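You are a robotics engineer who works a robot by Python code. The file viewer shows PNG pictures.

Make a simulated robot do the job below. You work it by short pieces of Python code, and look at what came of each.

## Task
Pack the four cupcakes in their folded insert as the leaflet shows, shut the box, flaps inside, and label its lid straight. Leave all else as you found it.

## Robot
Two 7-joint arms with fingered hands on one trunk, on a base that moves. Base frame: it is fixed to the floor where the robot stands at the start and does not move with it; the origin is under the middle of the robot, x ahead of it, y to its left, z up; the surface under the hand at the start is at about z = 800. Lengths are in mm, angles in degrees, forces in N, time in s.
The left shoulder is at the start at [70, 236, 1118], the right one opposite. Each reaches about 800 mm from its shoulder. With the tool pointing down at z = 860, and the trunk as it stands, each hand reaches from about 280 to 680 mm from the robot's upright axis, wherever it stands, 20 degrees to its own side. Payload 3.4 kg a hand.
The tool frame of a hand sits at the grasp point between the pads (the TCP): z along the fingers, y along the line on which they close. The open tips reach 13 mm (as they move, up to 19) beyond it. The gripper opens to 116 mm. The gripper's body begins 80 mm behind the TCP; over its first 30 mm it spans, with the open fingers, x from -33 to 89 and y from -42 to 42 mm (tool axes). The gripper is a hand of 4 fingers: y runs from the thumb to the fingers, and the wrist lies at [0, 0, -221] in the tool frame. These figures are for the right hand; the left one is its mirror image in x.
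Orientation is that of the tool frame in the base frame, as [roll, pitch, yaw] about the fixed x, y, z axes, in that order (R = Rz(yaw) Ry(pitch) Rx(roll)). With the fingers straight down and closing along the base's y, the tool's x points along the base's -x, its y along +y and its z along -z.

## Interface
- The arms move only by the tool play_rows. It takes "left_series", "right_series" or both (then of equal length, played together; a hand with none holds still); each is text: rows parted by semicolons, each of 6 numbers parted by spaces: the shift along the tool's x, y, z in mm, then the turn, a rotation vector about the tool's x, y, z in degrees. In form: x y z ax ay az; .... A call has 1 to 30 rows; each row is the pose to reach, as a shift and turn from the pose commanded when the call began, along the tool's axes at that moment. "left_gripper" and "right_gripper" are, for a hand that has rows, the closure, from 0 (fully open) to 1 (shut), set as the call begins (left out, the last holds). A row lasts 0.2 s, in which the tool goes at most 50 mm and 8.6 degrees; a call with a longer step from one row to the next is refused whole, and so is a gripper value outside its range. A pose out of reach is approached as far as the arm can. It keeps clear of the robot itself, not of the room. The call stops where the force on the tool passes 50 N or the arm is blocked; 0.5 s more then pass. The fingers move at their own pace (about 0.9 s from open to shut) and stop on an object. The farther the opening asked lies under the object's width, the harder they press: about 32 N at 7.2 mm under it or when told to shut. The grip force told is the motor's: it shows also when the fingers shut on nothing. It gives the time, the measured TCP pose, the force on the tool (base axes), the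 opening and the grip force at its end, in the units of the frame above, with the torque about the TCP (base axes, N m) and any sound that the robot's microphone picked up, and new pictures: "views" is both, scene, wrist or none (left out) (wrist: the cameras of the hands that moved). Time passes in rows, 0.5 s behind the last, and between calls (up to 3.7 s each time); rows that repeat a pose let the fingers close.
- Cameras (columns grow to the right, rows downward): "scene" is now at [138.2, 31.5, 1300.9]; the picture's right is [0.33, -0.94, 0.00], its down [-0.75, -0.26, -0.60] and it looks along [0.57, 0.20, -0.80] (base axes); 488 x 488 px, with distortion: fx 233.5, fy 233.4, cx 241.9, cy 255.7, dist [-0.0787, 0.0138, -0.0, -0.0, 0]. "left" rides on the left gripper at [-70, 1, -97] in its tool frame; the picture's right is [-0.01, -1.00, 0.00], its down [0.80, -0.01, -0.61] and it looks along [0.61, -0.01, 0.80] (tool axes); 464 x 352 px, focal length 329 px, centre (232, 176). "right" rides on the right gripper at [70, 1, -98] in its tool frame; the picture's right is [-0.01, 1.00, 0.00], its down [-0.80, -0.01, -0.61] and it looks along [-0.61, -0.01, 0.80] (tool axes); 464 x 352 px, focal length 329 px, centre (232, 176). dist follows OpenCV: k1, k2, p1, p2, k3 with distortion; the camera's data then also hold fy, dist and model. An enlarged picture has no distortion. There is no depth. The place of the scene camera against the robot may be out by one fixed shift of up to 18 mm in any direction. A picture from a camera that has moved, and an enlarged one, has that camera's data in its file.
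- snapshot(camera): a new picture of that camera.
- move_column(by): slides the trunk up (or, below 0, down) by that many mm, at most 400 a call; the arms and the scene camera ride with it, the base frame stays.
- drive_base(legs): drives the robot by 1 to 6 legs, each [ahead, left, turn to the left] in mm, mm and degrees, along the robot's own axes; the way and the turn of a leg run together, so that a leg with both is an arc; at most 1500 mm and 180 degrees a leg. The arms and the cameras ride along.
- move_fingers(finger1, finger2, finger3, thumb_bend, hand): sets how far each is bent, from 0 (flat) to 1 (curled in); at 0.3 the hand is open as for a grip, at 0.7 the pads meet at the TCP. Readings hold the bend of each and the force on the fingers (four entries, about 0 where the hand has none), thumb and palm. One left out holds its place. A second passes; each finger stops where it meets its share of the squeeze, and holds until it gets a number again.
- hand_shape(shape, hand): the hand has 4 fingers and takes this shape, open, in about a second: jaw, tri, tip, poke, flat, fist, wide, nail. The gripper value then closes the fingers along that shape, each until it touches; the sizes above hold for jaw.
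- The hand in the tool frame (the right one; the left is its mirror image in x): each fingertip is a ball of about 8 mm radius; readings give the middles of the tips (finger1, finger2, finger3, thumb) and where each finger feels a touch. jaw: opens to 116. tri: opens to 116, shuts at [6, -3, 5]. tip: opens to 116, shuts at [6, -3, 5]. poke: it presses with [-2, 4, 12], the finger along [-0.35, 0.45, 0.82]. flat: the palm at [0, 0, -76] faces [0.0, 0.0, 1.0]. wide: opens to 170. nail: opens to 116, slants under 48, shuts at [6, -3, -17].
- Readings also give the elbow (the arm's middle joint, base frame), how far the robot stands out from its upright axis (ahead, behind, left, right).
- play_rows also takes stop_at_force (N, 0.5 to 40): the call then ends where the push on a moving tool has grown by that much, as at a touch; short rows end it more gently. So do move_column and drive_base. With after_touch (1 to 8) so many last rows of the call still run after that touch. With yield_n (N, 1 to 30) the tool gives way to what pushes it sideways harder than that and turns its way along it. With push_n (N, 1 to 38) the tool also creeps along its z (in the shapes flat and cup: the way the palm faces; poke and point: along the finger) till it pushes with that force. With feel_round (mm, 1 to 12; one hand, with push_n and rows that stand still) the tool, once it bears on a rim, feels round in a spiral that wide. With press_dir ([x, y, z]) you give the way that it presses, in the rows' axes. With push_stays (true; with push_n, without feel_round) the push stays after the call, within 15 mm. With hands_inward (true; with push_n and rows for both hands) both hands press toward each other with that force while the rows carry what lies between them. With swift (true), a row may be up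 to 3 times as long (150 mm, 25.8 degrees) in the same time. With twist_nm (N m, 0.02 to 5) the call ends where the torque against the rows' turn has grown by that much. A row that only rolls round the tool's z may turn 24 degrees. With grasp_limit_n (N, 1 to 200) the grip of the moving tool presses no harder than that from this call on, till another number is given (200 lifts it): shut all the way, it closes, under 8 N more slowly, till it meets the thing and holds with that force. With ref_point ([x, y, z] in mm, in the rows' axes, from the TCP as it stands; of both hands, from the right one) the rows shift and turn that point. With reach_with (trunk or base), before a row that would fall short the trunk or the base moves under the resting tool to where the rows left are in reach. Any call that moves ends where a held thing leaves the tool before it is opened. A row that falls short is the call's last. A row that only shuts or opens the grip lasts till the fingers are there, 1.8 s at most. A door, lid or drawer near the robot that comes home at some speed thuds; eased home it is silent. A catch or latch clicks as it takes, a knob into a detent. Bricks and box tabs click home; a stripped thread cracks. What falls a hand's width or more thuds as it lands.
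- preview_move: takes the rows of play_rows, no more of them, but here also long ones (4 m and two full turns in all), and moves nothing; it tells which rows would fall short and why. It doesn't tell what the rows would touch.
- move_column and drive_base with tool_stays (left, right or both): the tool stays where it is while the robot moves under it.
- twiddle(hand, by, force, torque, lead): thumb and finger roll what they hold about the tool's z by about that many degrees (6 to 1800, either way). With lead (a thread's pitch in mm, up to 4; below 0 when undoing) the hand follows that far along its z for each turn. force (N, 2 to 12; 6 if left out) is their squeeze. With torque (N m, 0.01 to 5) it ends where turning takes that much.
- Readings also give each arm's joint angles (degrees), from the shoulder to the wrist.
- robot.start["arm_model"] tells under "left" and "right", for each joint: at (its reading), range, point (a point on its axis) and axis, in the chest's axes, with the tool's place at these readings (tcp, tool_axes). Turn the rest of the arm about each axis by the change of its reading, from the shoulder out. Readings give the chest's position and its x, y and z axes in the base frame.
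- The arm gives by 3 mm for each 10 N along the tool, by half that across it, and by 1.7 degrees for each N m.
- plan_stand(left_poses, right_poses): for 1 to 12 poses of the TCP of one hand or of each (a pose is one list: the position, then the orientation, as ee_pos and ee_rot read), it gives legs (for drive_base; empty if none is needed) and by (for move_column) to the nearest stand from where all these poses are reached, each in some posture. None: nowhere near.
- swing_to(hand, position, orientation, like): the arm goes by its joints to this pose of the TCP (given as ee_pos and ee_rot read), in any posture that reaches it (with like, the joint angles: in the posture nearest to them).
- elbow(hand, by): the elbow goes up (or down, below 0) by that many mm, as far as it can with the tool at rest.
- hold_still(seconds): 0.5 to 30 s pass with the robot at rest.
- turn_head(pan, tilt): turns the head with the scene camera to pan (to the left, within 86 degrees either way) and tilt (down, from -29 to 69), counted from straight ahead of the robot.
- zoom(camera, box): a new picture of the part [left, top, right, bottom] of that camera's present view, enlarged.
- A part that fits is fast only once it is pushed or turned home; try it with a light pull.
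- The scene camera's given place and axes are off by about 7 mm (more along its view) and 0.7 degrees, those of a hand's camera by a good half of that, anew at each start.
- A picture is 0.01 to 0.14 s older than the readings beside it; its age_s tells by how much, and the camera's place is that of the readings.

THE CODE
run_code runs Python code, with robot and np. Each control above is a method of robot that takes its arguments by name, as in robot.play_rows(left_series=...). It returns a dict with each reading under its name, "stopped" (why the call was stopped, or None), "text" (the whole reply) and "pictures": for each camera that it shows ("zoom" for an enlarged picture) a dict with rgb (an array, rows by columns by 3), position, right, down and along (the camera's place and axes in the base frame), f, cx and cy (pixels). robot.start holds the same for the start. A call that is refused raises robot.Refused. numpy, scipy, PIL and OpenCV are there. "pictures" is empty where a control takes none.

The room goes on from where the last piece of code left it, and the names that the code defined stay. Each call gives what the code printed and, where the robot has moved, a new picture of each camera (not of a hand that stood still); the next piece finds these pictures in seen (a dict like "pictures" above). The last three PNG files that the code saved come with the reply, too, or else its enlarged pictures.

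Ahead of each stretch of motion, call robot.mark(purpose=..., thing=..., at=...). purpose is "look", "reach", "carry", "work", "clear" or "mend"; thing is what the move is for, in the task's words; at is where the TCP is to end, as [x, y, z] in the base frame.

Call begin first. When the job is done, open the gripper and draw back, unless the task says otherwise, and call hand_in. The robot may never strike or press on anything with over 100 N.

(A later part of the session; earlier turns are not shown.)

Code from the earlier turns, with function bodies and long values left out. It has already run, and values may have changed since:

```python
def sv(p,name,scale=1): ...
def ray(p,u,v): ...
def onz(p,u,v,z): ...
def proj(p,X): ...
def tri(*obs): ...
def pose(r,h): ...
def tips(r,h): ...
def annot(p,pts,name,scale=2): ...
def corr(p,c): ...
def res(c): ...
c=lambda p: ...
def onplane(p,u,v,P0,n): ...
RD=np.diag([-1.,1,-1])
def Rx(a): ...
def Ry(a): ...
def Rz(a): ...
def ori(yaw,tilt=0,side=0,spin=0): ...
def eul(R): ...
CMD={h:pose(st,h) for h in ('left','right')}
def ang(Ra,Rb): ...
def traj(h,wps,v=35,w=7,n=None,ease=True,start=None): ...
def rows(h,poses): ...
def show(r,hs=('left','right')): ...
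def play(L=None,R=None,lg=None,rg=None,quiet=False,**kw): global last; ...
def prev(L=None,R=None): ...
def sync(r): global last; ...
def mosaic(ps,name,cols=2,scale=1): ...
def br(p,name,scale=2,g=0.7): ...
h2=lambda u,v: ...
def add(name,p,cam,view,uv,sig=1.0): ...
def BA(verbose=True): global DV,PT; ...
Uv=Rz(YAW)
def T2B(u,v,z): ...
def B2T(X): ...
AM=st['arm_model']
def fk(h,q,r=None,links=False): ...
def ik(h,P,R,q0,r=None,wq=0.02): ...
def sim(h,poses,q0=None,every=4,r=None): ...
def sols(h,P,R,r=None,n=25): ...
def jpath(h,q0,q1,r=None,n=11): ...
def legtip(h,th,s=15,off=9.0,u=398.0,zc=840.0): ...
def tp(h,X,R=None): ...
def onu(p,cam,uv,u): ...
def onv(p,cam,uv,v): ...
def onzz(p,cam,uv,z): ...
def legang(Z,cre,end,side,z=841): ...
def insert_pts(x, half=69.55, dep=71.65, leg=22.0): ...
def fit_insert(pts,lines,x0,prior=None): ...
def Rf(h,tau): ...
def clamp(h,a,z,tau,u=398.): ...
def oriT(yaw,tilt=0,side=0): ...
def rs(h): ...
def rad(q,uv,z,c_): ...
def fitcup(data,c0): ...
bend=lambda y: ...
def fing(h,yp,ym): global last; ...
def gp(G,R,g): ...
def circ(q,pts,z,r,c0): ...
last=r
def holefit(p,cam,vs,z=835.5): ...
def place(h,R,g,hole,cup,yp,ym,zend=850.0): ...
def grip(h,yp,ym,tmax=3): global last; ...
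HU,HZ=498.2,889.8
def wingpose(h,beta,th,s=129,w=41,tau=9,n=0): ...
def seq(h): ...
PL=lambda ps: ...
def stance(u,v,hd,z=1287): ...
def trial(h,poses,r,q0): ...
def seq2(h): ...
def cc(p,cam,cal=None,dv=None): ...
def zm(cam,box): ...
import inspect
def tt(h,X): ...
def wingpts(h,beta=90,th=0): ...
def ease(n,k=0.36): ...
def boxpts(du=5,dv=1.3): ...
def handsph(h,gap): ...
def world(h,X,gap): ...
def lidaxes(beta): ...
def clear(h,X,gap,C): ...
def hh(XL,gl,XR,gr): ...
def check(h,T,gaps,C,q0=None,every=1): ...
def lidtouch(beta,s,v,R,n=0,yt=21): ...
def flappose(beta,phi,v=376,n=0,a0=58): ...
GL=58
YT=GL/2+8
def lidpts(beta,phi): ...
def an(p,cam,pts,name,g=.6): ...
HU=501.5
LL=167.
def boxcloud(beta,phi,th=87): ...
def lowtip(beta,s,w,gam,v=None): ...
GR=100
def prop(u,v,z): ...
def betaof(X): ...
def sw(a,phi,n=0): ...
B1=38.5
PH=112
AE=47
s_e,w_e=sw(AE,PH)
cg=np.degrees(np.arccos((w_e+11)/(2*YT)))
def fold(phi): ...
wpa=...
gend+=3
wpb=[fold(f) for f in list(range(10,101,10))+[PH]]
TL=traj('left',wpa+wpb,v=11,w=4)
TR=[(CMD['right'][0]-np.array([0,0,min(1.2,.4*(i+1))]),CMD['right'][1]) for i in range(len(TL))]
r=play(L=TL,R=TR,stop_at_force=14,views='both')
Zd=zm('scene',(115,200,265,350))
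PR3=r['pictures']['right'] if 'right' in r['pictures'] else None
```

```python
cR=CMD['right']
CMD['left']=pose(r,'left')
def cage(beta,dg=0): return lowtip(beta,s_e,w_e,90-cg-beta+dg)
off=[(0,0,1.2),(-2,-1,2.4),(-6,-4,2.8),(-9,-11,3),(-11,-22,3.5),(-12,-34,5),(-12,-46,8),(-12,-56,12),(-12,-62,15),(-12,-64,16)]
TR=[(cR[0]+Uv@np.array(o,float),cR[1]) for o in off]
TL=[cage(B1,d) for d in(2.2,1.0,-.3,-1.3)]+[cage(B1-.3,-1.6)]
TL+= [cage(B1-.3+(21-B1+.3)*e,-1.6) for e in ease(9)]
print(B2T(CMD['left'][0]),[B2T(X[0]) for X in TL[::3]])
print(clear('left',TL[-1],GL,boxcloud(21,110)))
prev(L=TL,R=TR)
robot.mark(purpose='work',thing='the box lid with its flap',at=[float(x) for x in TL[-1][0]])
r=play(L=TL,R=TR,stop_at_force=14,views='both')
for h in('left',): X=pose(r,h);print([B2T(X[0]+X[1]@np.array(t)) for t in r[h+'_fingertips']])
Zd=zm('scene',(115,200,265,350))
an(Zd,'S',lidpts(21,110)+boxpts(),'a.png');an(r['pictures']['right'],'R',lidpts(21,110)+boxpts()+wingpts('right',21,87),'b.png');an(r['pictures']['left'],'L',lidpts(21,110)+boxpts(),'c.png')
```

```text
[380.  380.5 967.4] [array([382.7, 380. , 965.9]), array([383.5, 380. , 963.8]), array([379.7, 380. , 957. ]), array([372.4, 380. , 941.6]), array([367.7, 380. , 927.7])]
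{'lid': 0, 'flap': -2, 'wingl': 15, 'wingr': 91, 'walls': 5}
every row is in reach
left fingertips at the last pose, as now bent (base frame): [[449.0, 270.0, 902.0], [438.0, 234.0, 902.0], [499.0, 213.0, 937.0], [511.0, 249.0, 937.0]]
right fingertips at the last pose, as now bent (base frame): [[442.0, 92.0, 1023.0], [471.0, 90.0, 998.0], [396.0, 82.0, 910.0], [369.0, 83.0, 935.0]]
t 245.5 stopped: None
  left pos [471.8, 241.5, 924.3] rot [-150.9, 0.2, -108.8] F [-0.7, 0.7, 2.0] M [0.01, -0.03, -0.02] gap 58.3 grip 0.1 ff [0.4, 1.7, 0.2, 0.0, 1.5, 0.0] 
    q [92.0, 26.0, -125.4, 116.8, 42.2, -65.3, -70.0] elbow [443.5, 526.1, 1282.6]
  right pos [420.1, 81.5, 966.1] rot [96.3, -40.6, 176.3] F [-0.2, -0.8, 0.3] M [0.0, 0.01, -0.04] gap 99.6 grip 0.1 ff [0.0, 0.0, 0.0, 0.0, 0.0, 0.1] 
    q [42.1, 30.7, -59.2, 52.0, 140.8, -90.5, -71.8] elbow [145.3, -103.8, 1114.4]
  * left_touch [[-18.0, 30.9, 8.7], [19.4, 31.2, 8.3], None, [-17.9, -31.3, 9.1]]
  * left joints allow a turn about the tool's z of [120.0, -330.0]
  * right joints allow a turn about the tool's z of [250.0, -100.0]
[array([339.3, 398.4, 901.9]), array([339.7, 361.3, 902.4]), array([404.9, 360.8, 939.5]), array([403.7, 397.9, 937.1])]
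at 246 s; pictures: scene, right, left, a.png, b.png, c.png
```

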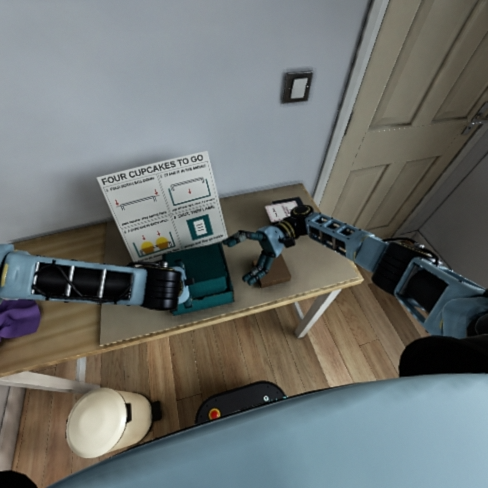

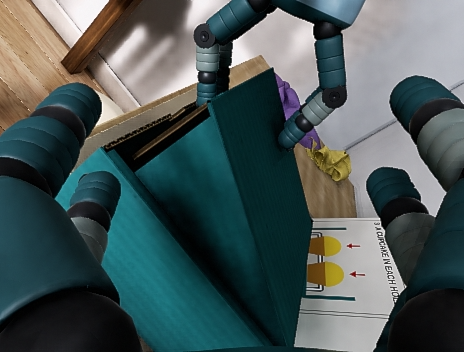

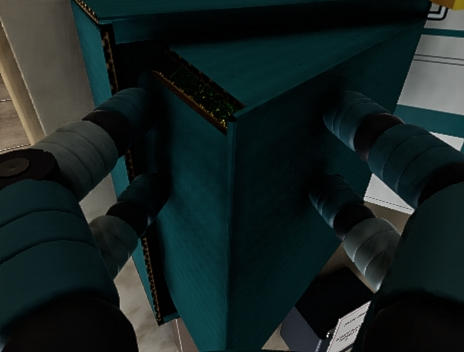

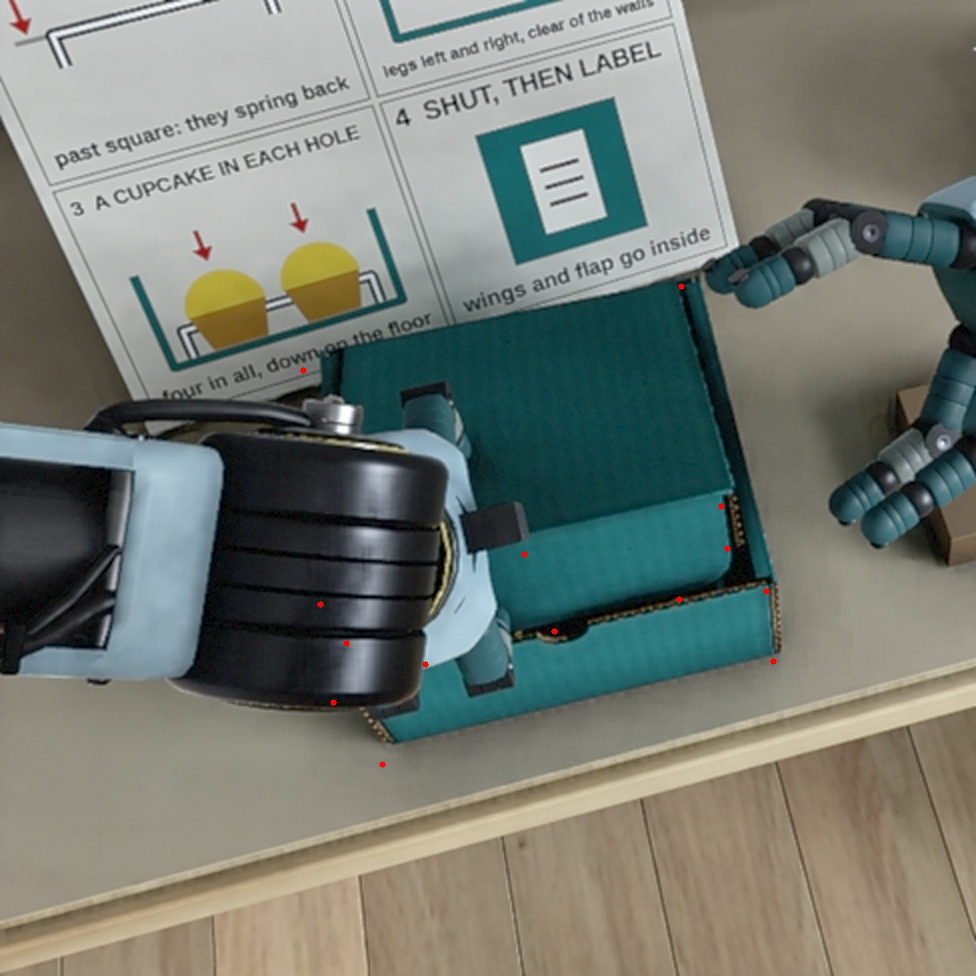

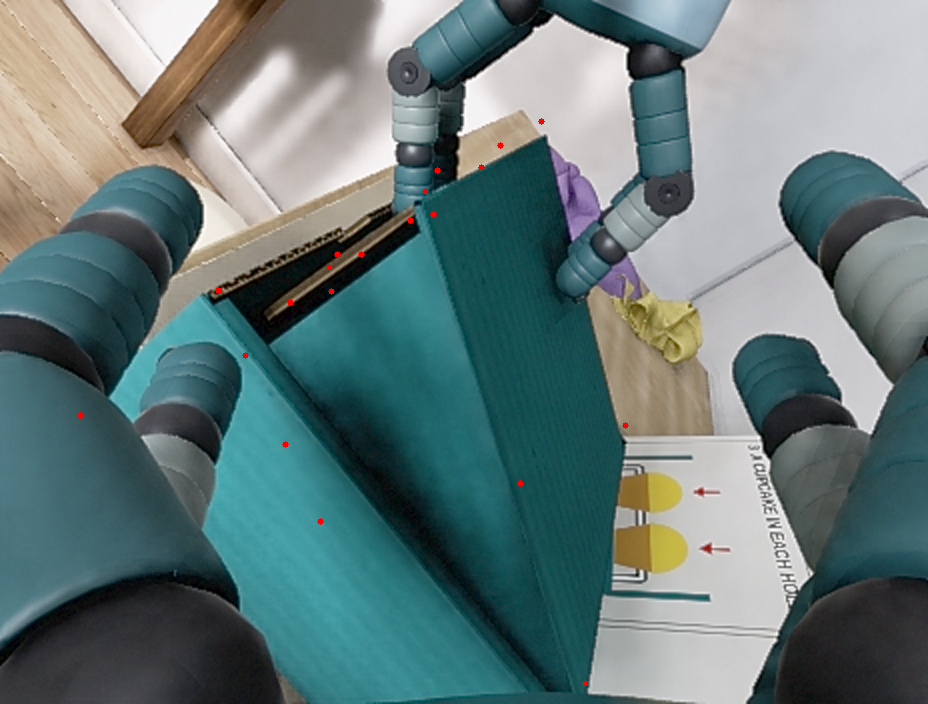

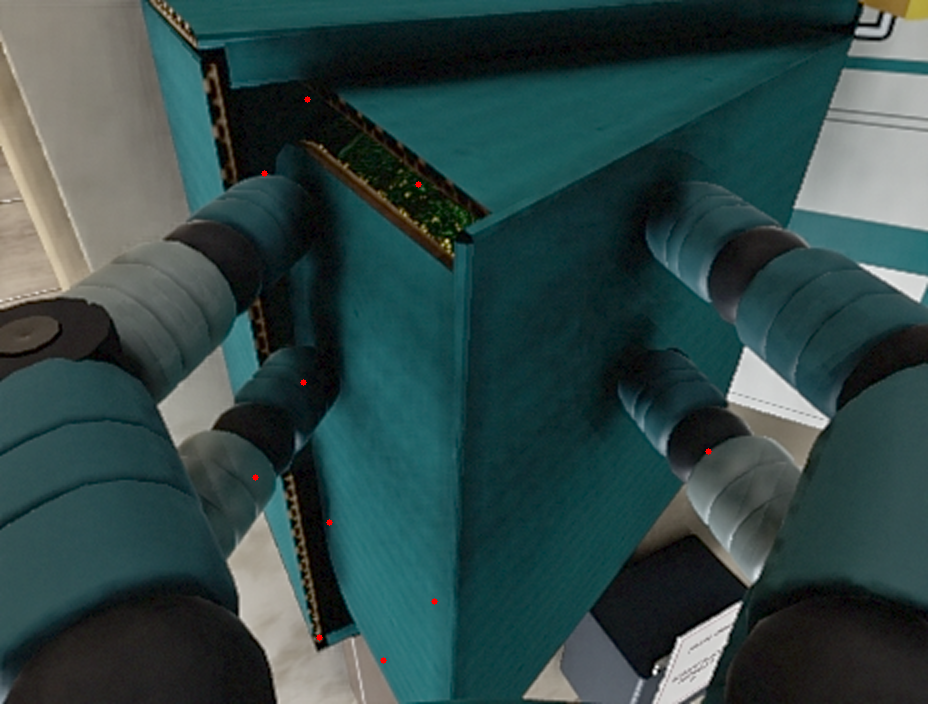

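```python
for nm,uv,z in [('BLt',(322,354),889.8),('BRt',(700,277),889.8),('FRt',(776,584),889.8),('FRb',(781,651),811.4),('FLb',(393,742),811.4)]: print(nm,onzz(Zd,'S',uv,z))
PL4=r['pictures']['left'];PR4=r['pictures']['right']
print('L FLt',onzz(PL4,'L',(198,48),889.8),'FRt',onzz(PL4,'L',(318,648),889.8),'BLt',onzz(PL4,'L',(858,30),889.8))
print('R FRt',onzz(PR4,'R',(203,296),889.8))
for nm,uv,v in[('flap root',(418,208),259.5),('flap end',(266,318),268)]: print(nm,onv(PR4,'R',uv,v))
Zr=zm('right',(90,80,230,190));br(Zr,'a.png',g=0.5)
```

```text
BLt [511.  424.  889.8]
BRt [506.9 237.8 889.8]
FRt [333.9 242.8 889.8]
FRb [335.8 242.7 811.4]
FLb [340.9 427.6 811.4]
L FLt [335.1 424.2 889.8] FRt [331.  241.7 889.8] BLt [510.8 411.1 889.8]
R FRt [331.7 242.1 889.8]
flap root [348.  259.5 946. ]
flap end [344.7 268.  879.7]
at 246 s; pictures: a.png
```

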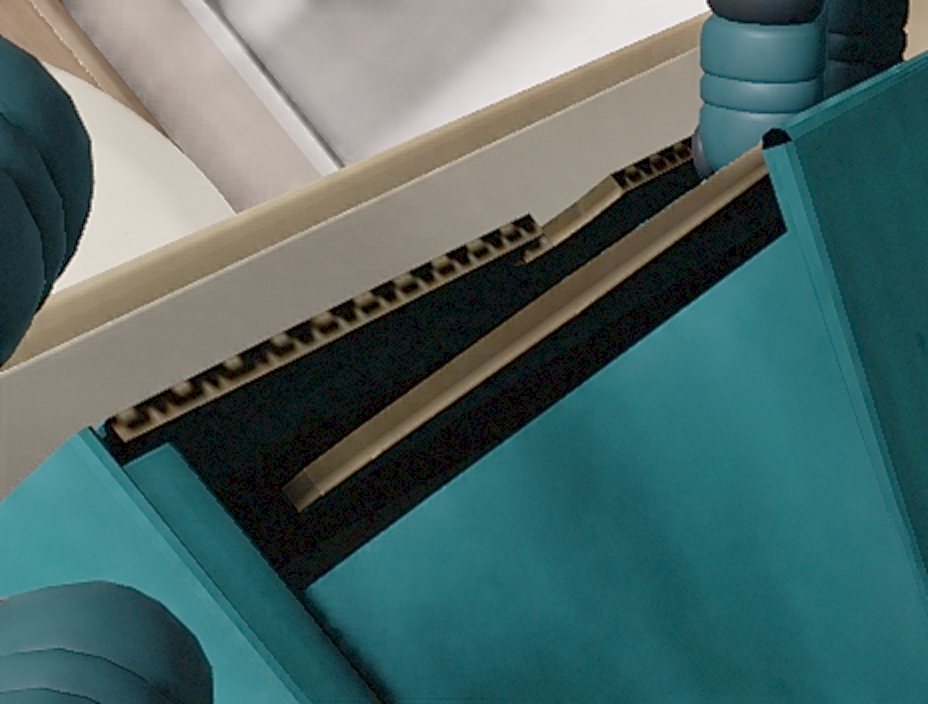

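```python
sync(r);HU=504.7
def uptip(beta,s,gam,w=-9.5):
    es,ed=lidaxes(beta);R=oriT(90,gam);c=np.array([HU,379.5,HZ])+s*es+w*ed
    return (Uv@c-R@np.array([0,-YT,4.8]),R)
c=B2T(CMD['left'][0]+CMD['left'][1]@np.array([0,-YT,4.8]));d=c-[HU,0,HZ];rad=np.hypot(d[0],d[2]);b0=np.degrees(np.arctan2(d[2],-d[0])-np.arcsin(9.5/rad));print(c,rad,b0)
S0=np.sqrt(rad**2-9.5**2)
wps=[uptip(b0-1,S0-1,21),uptip(b0-4,S0-2,12),uptip(10,S0-2,6),uptip(3,S0-1,5)]
TL=traj('left',wps,v=7,w=4)+[uptip(b,S0-1,5) for b in(2,1,0,-.8,-1.6)]
for X in TL[::2]: print(B2T(X[0]+X[1]@np.array([0,YT,4.8])),B2T(X[0]+X[1]@np.array([0,-YT,4.8])))
robot.mark(purpose='work',thing='the box lid',at=[float(x) for x in uptip(0,S0-1,5)[0]])
r=play(L=TL,stop_at_force=9,views='both')
X=pose(r,'left');print([B2T(X[0]+X[1]@np.array(t)) for t in r['left_fingertips']])
Zd=zm('scene',(115,200,265,350));br(Zd,'a.png',g=.6)
Zr=zm('right',(60,80,330,285));br(Zr,'b.png',g=0.6)
```

```text
[404.1 379.9 938.1] 111.56752674200362 20.768581008201046
[338.4 380.  904.2] [404.3 379.8 937.9]
[335.5 379.6 909.1] [404.3 379.5 936.3]
[331.6 379.5 913.9] [403.4 379.5 931.6]
[325.3 379.5 910.5] [398.9 379.5 918.3]
[322.3 379.5 902.1] [396.  379.5 908.9]
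[321.2 379.5 896.7] [394.9 379.5 903.1]
[320.8 379.5 892.9] [394.5 379.5 899.3]
[320.6 379.5 889.8] [394.3 379.5 896.2]
t 249.1 stopped: None
  left pos [460.1, 245.2, 897.2] rot [-174.6, -0.1, -108.6] F [-1.2, -0.8, 2.4] M [0.02, -0.11, 0.0] gap 57.6 grip 0.2 ff [0.1, 0.0, 0.1, 0.1, 2.6, 0.1] 
    q [89.8, 24.8, -121.0, 101.3, 76.7, -58.5, -98.2] elbow [442.4, 516.8, 1274.3]
  * left_touch [None, None, None, [-18.3, -39.9, 13.3]]
  * left joints allow a turn about the tool's z of [70.0, -280.0]
[array([320.5, 398. , 888.7]), array([321.2, 360.9, 889.2]), array([394.3, 361. , 896.6]), array([394.5, 399.1, 896.3])]
at 249 s; pictures: scene, left, a.png, b.png
```

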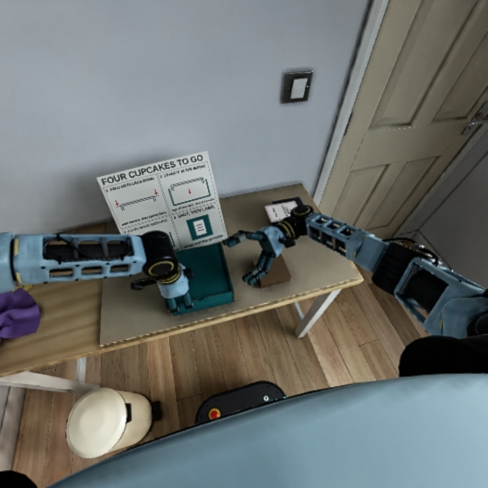

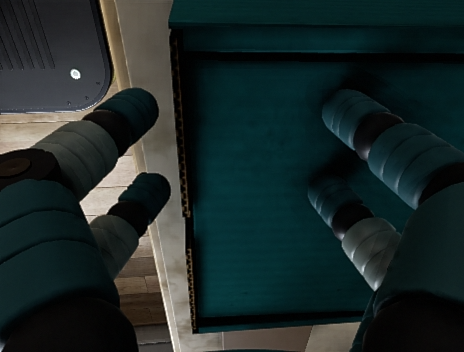

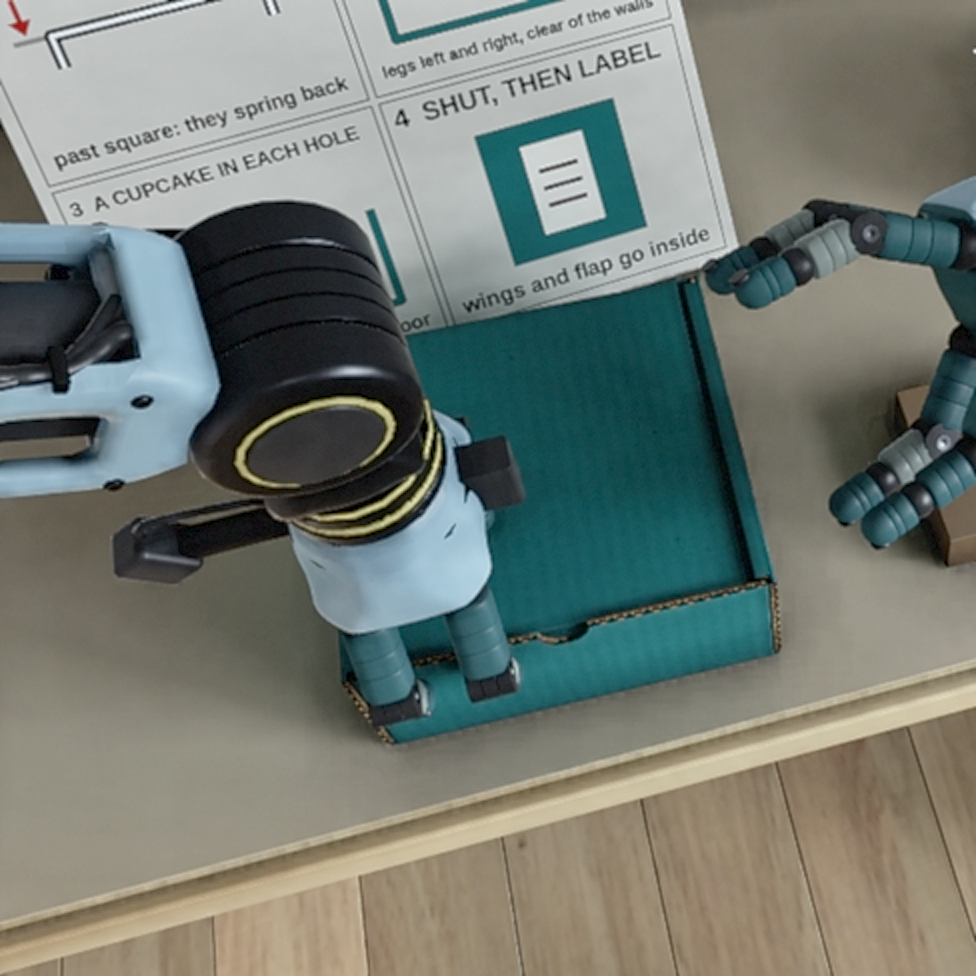

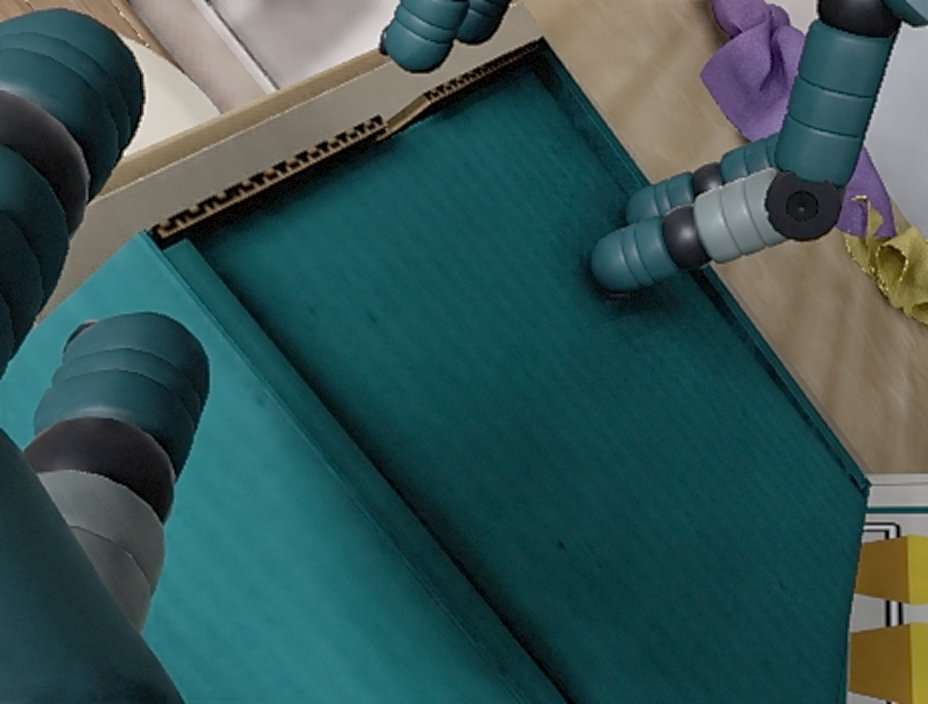

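```python
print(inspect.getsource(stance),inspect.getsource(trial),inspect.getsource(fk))
print({k:last[k] for k in last if 'chest' in k or 'stands' in k or 'robot' in k})
L=fk('right',np.array(last['right_joint angles']),None,links=True)[2];print(np.linalg.norm(L[3]-L[1]),np.linalg.norm(L[5]-L[3]))
def pick(p=35,u=584,v=42,z=887,psi=0): return (T2B(u,v,z),Uv@Rz(psi)@Rx(-(90-p))@RD)
def place(p=35,u=378,v=333,z=912,psi=0): return (T2B(u,v,z),Uv@Rz(90+psi)@Rx(-(90-p))@RD)
print(Uv.T@pick()[1],Uv.T@place()[1])
pl=lambda X:[float(a) for a in np.r_[X[0],eul(X[1])]]
print(robot.plan_stand(right_poses=[pl(pick()),pl(place())])['text'])
```

```text
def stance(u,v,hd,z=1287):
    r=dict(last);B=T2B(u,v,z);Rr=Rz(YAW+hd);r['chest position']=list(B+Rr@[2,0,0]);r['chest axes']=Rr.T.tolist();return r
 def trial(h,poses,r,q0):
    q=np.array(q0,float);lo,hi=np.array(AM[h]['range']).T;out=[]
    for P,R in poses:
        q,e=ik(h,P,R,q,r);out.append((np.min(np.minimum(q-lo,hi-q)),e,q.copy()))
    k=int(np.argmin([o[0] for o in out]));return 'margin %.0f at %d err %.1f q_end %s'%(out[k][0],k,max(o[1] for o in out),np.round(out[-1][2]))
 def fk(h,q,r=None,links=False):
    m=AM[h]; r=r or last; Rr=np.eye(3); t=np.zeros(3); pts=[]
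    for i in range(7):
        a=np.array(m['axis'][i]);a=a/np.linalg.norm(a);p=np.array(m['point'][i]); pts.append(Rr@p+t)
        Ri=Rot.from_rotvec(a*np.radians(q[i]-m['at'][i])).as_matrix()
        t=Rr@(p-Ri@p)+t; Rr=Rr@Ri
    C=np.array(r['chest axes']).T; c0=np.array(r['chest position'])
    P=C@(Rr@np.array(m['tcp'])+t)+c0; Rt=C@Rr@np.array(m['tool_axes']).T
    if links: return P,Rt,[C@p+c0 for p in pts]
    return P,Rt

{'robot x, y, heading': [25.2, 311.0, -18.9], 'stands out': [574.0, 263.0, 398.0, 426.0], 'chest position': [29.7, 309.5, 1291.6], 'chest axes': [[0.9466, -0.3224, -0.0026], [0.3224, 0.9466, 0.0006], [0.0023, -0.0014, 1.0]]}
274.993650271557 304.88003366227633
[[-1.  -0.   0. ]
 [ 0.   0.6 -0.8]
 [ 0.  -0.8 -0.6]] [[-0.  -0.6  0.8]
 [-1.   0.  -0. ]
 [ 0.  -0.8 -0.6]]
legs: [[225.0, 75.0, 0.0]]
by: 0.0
at 249 s; pictures: scene
```

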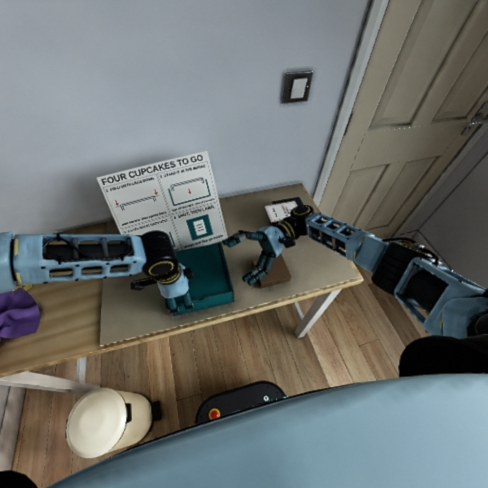

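```python
def chain(p,psi):
    return [(T2B(470,130,1010),oriT(0,0,10)),pick(p,584,85,925,psi),pick(p,psi=psi),pick(p,584,80,930,psi),(T2B(470,200,980),Uv@Rz(45+psi)@Rx(-(90-p))@RD),place(p,z=950,psi=psi),place(p,psi=psi)]
res=[]
q0=np.array([70,35,-85,90,85,-70,-35.])
for p,psi in((35,0),(40,0),(35,10)):
  for u in(20,55,85):
    for v in(170,230,300):
      for hd in(0,15,30):
        for z in(1290,1190):
            rr=stance(u,v,hd,z);q=q0.copy();lo,hi=np.array(AM['right']['range']).T;m=[];E=0
            for X in chain(p,psi):
                q,e=ik('right',X[0],X[1],q,rr);m.append(np.min(np.minimum(q-lo,hi-q)));E=max(E,e)
            res.append((min(m) if E<1 else -E,p,psi,u,v,hd,z,np.round(m)))
res.sort(key=lambda a:-a[0])
for a in res[:14]: print(a)
print('---');
for a in [a for a in res if a[6]==1290][:14]: print(a)
print('---');
for a in [a for a in res if a[6]==1290 and a[5]==0][:6]: print(a)
```

```text
(np.float64(8.91695584638866), 35, 10, 20, 300, 0, 1290, array([35., 17., 23., 17.,  9., 14., 10.]))
(np.float64(7.7913474102156925), 40, 0, 20, 300, 0, 1290, array([35., 16., 17., 17.,  8., 16., 14.]))
(np.float64(4.066993158543454), 35, 10, 55, 300, 0, 1290, array([27., 12., 18., 11.,  4., 12.,  8.]))
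(np.float64(3.748640694165914), 40, 0, 55, 300, 0, 1290, array([27., 12., 18., 11.,  4., 12., 10.]))
(np.float64(3.5046728211416536), 35, 10, 20, 230, 0, 1190, array([25.,  7., 11.,  6.,  4., 10.,  7.]))
(np.float64(3.4935998543481475), 35, 10, 20, 300, 0, 1190, array([24.,  7., 12.,  7.,  3., 12., 15.]))
(np.float64(1.8782606919636322), 35, 10, 20, 170, 15, 1290, array([28.,  9., 14.,  8.,  2.,  8.,  6.]))
(np.float64(1.4961356574467999), 40, 0, 20, 300, 0, 1190, array([24.,  6., 11.,  6.,  1., 14., 16.]))
(np.float64(1.2726629971390793), 40, 0, 20, 170, 15, 1290, array([28., 10., 14.,  9.,  1.,  8.,  6.]))
(np.float64(0.9345366940071784), 40, 0, 20, 230, 0, 1190, array([25.,  7., 10.,  6.,  1.,  8.,  6.]))
(np.float64(0.8838323215202735), 40, 0, 20, 300, 15, 1290, array([21., 10., 17., 10.,  1.,  8., 11.]))
(np.float64(0.8771192030248187), 40, 0, 20, 230, 15, 1290, array([23.,  9., 15.,  8.,  1., 12., 15.]))
(np.float64(0.7982256012458464), 35, 10, 20, 230, 15, 1290, array([23.,  9., 14.,  8.,  1., 13., 14.]))
(np.float64(0.4384574533323473), 35, 0, 55, 300, 0, 1290, array([27., 10., 17., 10.,  0.,  9.,  7.]))
---
(np.float64(8.91695584638866), 35, 10, 20, 300, 0, 1290, array([35., 17., 23., 17.,  9., 14., 10.]))
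(np.float64(7.7913474102156925), 40, 0, 20, 300, 0, 1290, array([35., 16., 17., 17.,  8., 16., 14.]))
(np.float64(4.066993158543454), 35, 10, 55, 300, 0, 1290, array([27., 12., 18., 11.,  4., 12.,  8.]))
(np.float64(3.748640694165914), 40, 0, 55, 300, 0, 1290, array([27., 12., 18., 11.,  4., 12., 10.]))
(np.float64(1.8782606919636322), 35, 10, 20, 170, 15, 1290, array([28.,  9., 14.,  8.,  2.,  8.,  6.]))
(np.float64(1.2726629971390793), 40, 0, 20, 170, 15, 1290, array([28., 10., 14.,  9.,  1.,  8.,  6.]))
(np.float64(0.8838323215202735), 40, 0, 20, 300, 15, 1290, array([21., 10., 17., 10.,  1.,  8., 11.]))
(np.float64(0.8771192030248187), 40, 0, 20, 230, 15, 1290, array([23.,  9., 15.,  8.,  1., 12., 15.]))
(np.float64(0.7982256012458464), 35, 10, 20, 230, 15, 1290, array([23.,  9., 14.,  8.,  1., 13., 14.]))
(np.float64(0.4384574533323473), 35, 0, 55, 300, 0, 1290, array([27., 10., 17., 10.,  0.,  9.,  7.]))
(np.float64(0.3878079676537567), 35, 10, 20, 300, 15, 1290, array([21., 10., 17., 10.,  0.,  9.,  9.]))
(np.float64(0.07729038845788239), 40, 0, 85, 300, 0, 1290, array([20.,  8., 15.,  8.,  0.,  9.,  7.]))
(np.float64(1.0373923942097463e-12), 35, 10, 20, 170, 30, 1290, array([13.,  4., 10.,  4.,  0., 11., 14.]))
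(np.float64(5.684341886080801e-13), 35, 10, 85, 230, 15, 1290, array([9., 2., 8., 2., 0., 2., 0.]))
---
(np.float64(8.91695584638866), 35, 10, 20, 300, 0, 1290, array([35., 17., 23., 17.,  9., 14., 10.]))
(np.float64(7.7913474102156925), 40, 0, 20, 300, 0, 1290, array([35., 16., 17., 17.,  8., 16., 14.]))
(np.float64(4.066993158543454), 35, 10, 55, 300, 0, 1290, array([27., 12., 18., 11.,  4., 12.,  8.]))
(np.float64(3.748640694165914), 40, 0, 55, 300, 0, 1290, array([27., 12., 18., 11.,  4., 12., 10.]))
(np.float64(0.4384574533323473), 35, 0, 55, 300, 0, 1290, array([27., 10., 17., 10.,  0.,  9.,  7.]))
(np.float64(0.07729038845788239), 40, 0, 85, 300, 0, 1290, array([20.,  8., 15.,  8.,  0.,  9.,  7.]))
at 249 s; pictures: none, as the robot has not moved
```

```python
def runchain(rr,p,psi,verbose=False):
    q=q0.copy();lo,hi=np.array(AM['right']['range']).T;m=[];E=0
    W=chain(p,psi);T=[W[0]]+traj('right',W[1:],start=W[0],v=60,w=15,ease=False)
    for X in T:
        q,e=ik('right',X[0],X[1],q,rr);m.append(np.min(np.minimum(q-lo,hi-q)));E=max(E,e)
        if verbose: print(B2T(X[0]),q.round(0),round(e),B2T(fk('right',q,rr,links=True)[2][3]))
    return (min(m) if E<1 else -E),np.argmin(m)
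runchain(stance(20,300,0,1290),38,8,True)
res=[]
for u in(-20,5,30):
  for v in(260,300,340,380):
    for hd in(-12,0):
      for z in(1290,1220):
        res.append((runchain(stance(u,v,hd,z),38,8),u,v,hd,z))
res.sort(key=lambda a:-a[0][0])
for a in res[:14]: print(a)
```

```text
[ 470.  130. 1010.] [ 75.  53. -84. 108.  86. -80. -36.] 0 [ 271.4 -139.1 1245.5]
[ 495.6  136.5 1005.8] [ 78.  44. -87. 100.  82. -85. -35.] 0 [ 302.2 -106.7 1247.7]
[517.5 138.  998.6] [ 80.  36. -90.  92.  78. -90. -35.] 0 [ 324.5  -74.6 1249.9]
[536.  135.1 989. ] [ 81.  29. -94.  84.  74. -93. -36.] 0 [ 340.   -43.6 1250.3]
[551.4 128.5 977.2] [ 82.  22. -98.  77.  70. -95. -38.] 0 [ 350.1  -14.  1247.6]
[563.9 118.8 963.8] [  81.   16. -102.   68.   66.  -97.  -39.] 0 [ 355.7   14.5 1241. ]
[573.6 106.7 949.1] [  79.   10. -106.   60.   62.  -98.  -41.] 0 [ 356.9   42.6 1229.8]
[581.   92.9 933.5] [  76.    4. -111.   49.   58.  -98.  -44.] 0 [ 353.2   71.5 1213.1]
[585.3  73.6 914.3] [  72.    1. -114.   41.   56.  -95.  -46.] 0 [ 346.7   85.5 1195.9]
[584.2  44.2 888.9] [  70.    3. -116.   40.   55.  -91.  -46.] 0 [ 342.9   73.5 1184.2]
[585.3  52.8 901. ] [  71.    3. -115.   42.   55.  -93.  -46.] 0 [ 345.6   74.1 1190.9]
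[584.   80.1 930. ] [  74.    2. -114.   45.   57.  -98.  -45.] 0 [ 350.5   80.3 1205.8]
[571.6 101.9 944.2] [  78.    6. -115.   62.   55. -100.  -42.] 0 [ 356.    57.4 1222.9]
[551.6 123.5 957. ] [  81.   10. -116.   77.   53. -102.  -40.] 0 [ 358.4   41.8 1237. ]
[527.2 145.3 967.7] [  84.   11. -117.   89.   51. -103.  -38.] 0 [ 359.5   33.  1247.8]
[501.7 167.4 975.5] [  85.   12. -118.   99.   48. -104.  -37.] 0 [ 360.3   31.  1255.3]
[478.4 190.1 979.6] [  86.   11. -119.  106.   46. -105.  -36.] 0 [ 361.3   35.2 1259.8]
[458.6 214.9 979.7] [  87.    9. -120.  111.   43. -104.  -37.] 0 [ 362.3   45.1 1261.7]
[436.6 245.7 977.5] [  87.    5. -122.  114.   40. -104.  -37.] 0 [ 362.7   63.2 1260.3]
[414.4 278.1 973.4] [  86.    0. -123.  116.   37. -103.  -38.] 0 [ 361.4   84.5 1257.4]
[395.2 306.8 967.1] [  86.   -4. -125.  117.   34. -101.  -40.] 0 [ 359.   103.1 1255.3]
[382.  326.8 958.8] [  86.   -6. -127.  118.   30.  -98.  -42.] 0 [ 357.5  113.  1256.3]
[378.  333.  947.7] [  87.   -6. -131.  119.   25.  -93.  -43.] 0 [ 358.1  112.  1259.8]
[378. 333. 912.] [  83.   -8. -135.  114.   22.  -91.  -41.] 0 [ 352.9  120.  1236.9]
((np.float64(13.030102188121703), np.int64(15)), 30, 340, -12, 1220)
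((np.float64(12.18180782376561), np.int64(23)), 5, 300, 0, 1290)
((np.float64(11.688466628337835), np.int64(22)), 5, 380, -12, 1220)
((np.float64(11.259592891477979), np.int64(15)), -20, 340, 0, 1220)
((np.float64(10.78774285246206), np.int64(15)), -20, 300, 0, 1220)
((np.float64(10.314669928245166), np.int64(23)), 5, 340, 0, 1290)
((np.float64(9.584943761545361), np.int64(23)), -20, 380, 0, 1290)
((np.float64(8.994284180252535), np.int64(18)), 30, 340, 0, 1290)
((np.float64(8.891259233490615), np.int64(16)), 30, 300, 0, 1290)
((np.float64(8.356246618869505), np.int64(23)), 5, 380, 0, 1290)
((np.float64(8.251800093288495), np.int64(22)), 30, 380, -12, 1220)
((np.float64(7.876537050597392), np.int64(16)), 5, 340, 0, 1220)
((np.float64(7.76411228084325), np.int64(15)), 5, 260, 0, 1220)
((np.float64(7.674140142172348), np.int64(15)), 5, 300, 0, 1220)
at 249 s; pictures: none, as the robot has not moved
```

```python
CMD['left']=pose(last,'left')
p0=B2T(CMD['left'][0])
wl=[(T2B(p0[0]-2,p0[1]+2,p0[2]+35),CMD['left'][1]),(T2B(335,440,985),oriT(90,3)),(T2B(320,505,1000),oriT(90,0,-8))]
wr=[(T2B(385,165,1005),oriT(0,8,35)),(T2B(425,135,1005),oriT(4,0,-12))]
n=max(len(traj('left',wl)),len(traj('right',wr)))
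TL=traj('left',wl,n=n);TR=traj('right',wr,n=n);print(n)
prev(L=TL,R=TR)
robot.mark(purpose='clear',thing='the shut box',at=[float(x) for x in TL[-1][0]])
r=play(L=TL,R=TR,lg=0.93,rg=0.72,views='both')
Zd=zm('scene',(135,215,255,335));br(Zd,'a.png',g=.6)
Zl=zm('scene',(250,180,330,260));br(Zl,'b.png',g=.8)
```

```text
20
every row is in reach
left fingertips at the last pose, as now bent (base frame): [[437.0, 405.0, 993.0], [425.0, 369.0, 998.0], [495.0, 346.0, 999.0], [507.0, 381.0, 993.0]]
right fingertips at the last pose, as now bent (base frame): [[441.0, 51.0, 989.0], [478.0, 41.0, 989.0], [449.0, -70.0, 1014.0], [414.0, -59.0, 1013.0]]
t 253.8 stopped: None
  left pos [465.6, 375.3, 999.9] rot [179.8, -7.9, -108.6] F [-0.3, -1.0, 0.0] M [-0.02, 0.0, -0.02] gap 7.7 grip 0.1 ff [0.1, 0.1, 0.0, 0.0, 0.0, 0.1] 
    q [105.3, 61.9, -120.2, 122.3, 91.7, -65.5, -122.5] elbow [382.3, 680.3, 1315.2]
  right pos [446.5, -6.8, 1007.1] rot [-168.1, -0.7, 165.2] F [-0.1, -0.2, -0.9] M [0.0, 0.03, 0.01] gap 32.9 grip 0.1 ff [0.0, 0.1, 0.0, 0.1, 0.0, 0.0] 
    q [74.7, 32.8, -81.4, 91.2, 70.4, -100.3, -37.4] elbow [198.5, -131.8, 1229.5]
  * left joints allow a turn about the tool's z of [50.0, -290.0]
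  * right joints allow a turn about the tool's z of [220.0, -130.0]
at 254 s; pictures: scene, right, left, a.png, b.png
```

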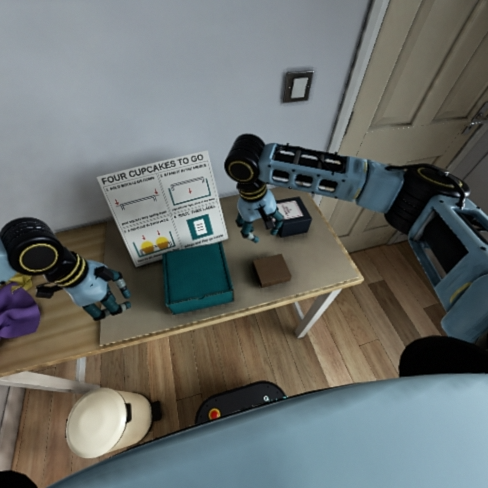

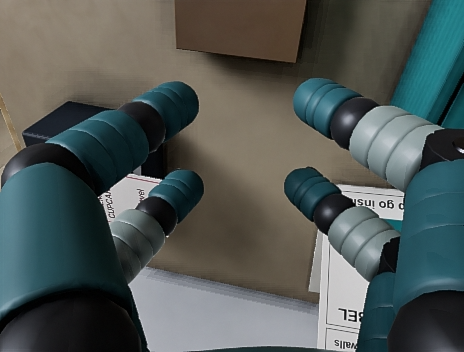

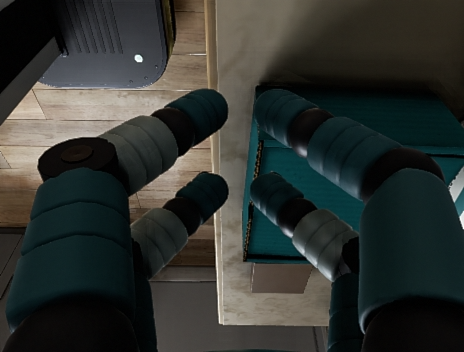

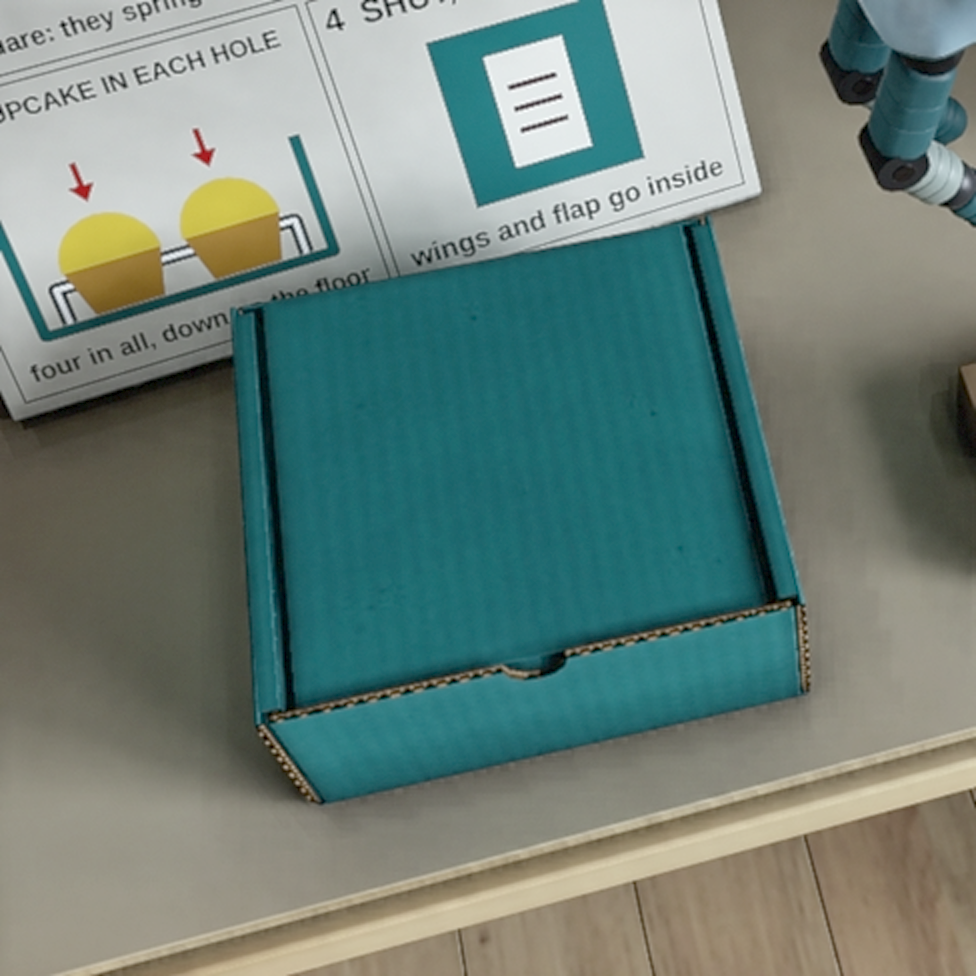

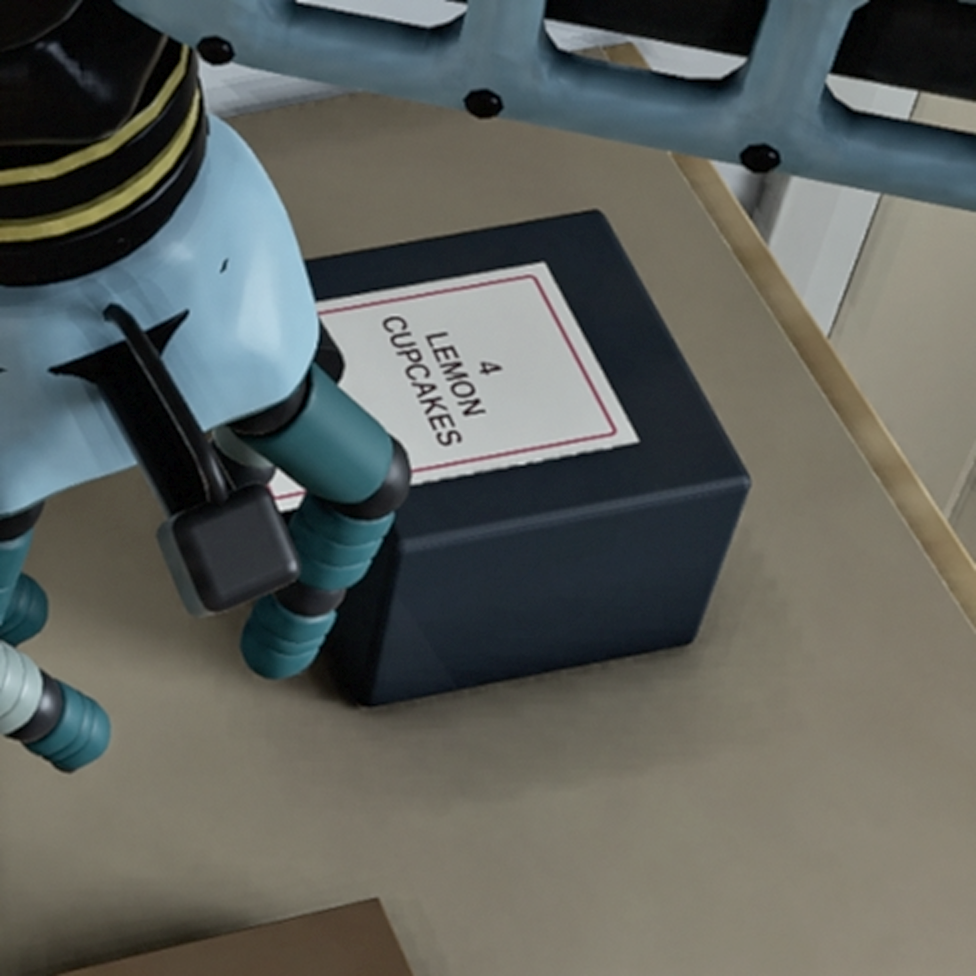

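```python
for nm,uv,z in [('BLt',(232,311),889.8),('BRt',(712,216),889.8),('FRt',(803,601),889.8),('FLt',(256,724),889.8),('FRb',(809,692),811.4),('FLb',(316,803),811.4)]: print(nm,onzz(Zd,'S',uv,z))
print('label FR',onzz(Zl,'S',(544,262),886.7),'NR',onzz(Zl,'S',(640,441),886.7))
Zd0,Zl0=Zd,Zl
robot.mark(purpose='reach',thing='the label',at=[float(x) for x in pick()[0]])
r=robot.drive_base(legs=[[95,0,0]]);last=r;show(r);sync(r)
print(r['robot x, y, heading'],B2T(np.r_[r['robot x, y, heading'][:2],0]),B2T(CMD['right'][0]),B2T(CMD['left'][0]))
```

```text
BLt [514.7 423.4 889.8]
BRt [509.5 236.1 889.8]
FRt [337.4 242.9 889.8]
FLt [343.  429.4 889.8]
FRb [337.2 243.5 811.4]
FLb [344.  429.2 811.4]
label FR [621.3 -60.9 886.7] NR [545.4 -58.6 886.7]
t 255.5 stopped: None
  left pos [557.0, 346.1, 999.0] rot [179.6, -7.7, -108.4] F [0.4, 0.0, 0.7] M [0.0, -0.02, -0.03] gap 7.7 grip 0.0 ff [0.0, 0.0, 0.0, 0.1, 0.0, 0.1] 
    q [105.3, 61.8, -120.1, 122.2, 91.8, -65.6, -122.5] elbow [471.3, 651.2, 1316.9]
  right pos [536.7, -36.8, 1004.8] rot [-168.1, -0.8, 165.4] F [-1.1, 1.4, 0.1] M [-0.01, 0.0, -0.04] gap 32.9 grip 0.1 ff [0.0, 0.0, 0.0, 0.1, 0.0, 0.1] 
    q [74.7, 32.8, -81.4, 91.0, 70.4, -100.2, -37.5] elbow [291.9, -159.4, 1229.5]
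[113.3, 284.8, -18.5] [ 16.  306.1   0. ] [ 520.2  137.2 1004.8] [416.6 506.4 999. ]
at 256 s; pictures: scene, right, left
```

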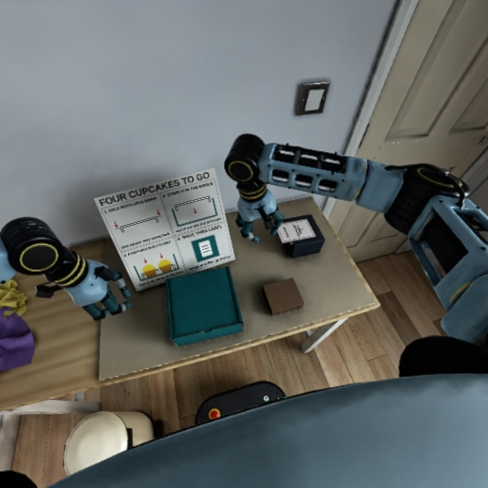

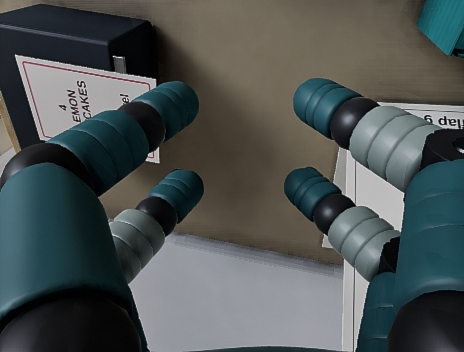

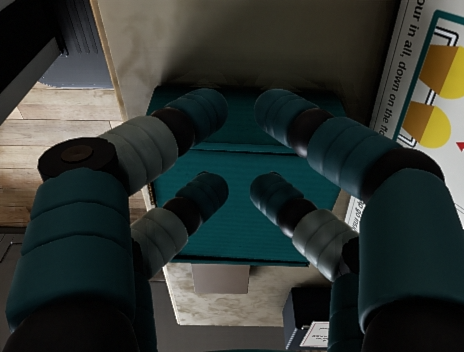

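```python
Zl=zm('scene',(262,195,338,271));br(Zl,'a.png',g=.8)
Zr=zm('right',(0,20,200,172));br(Zr,'b.png',g=.7)
Zd=zm('scene',(145,245,265,365));br(Zd,'c.png',g=.6)
```

```text
at 256 s; pictures: a.png, b.png, c.png
```

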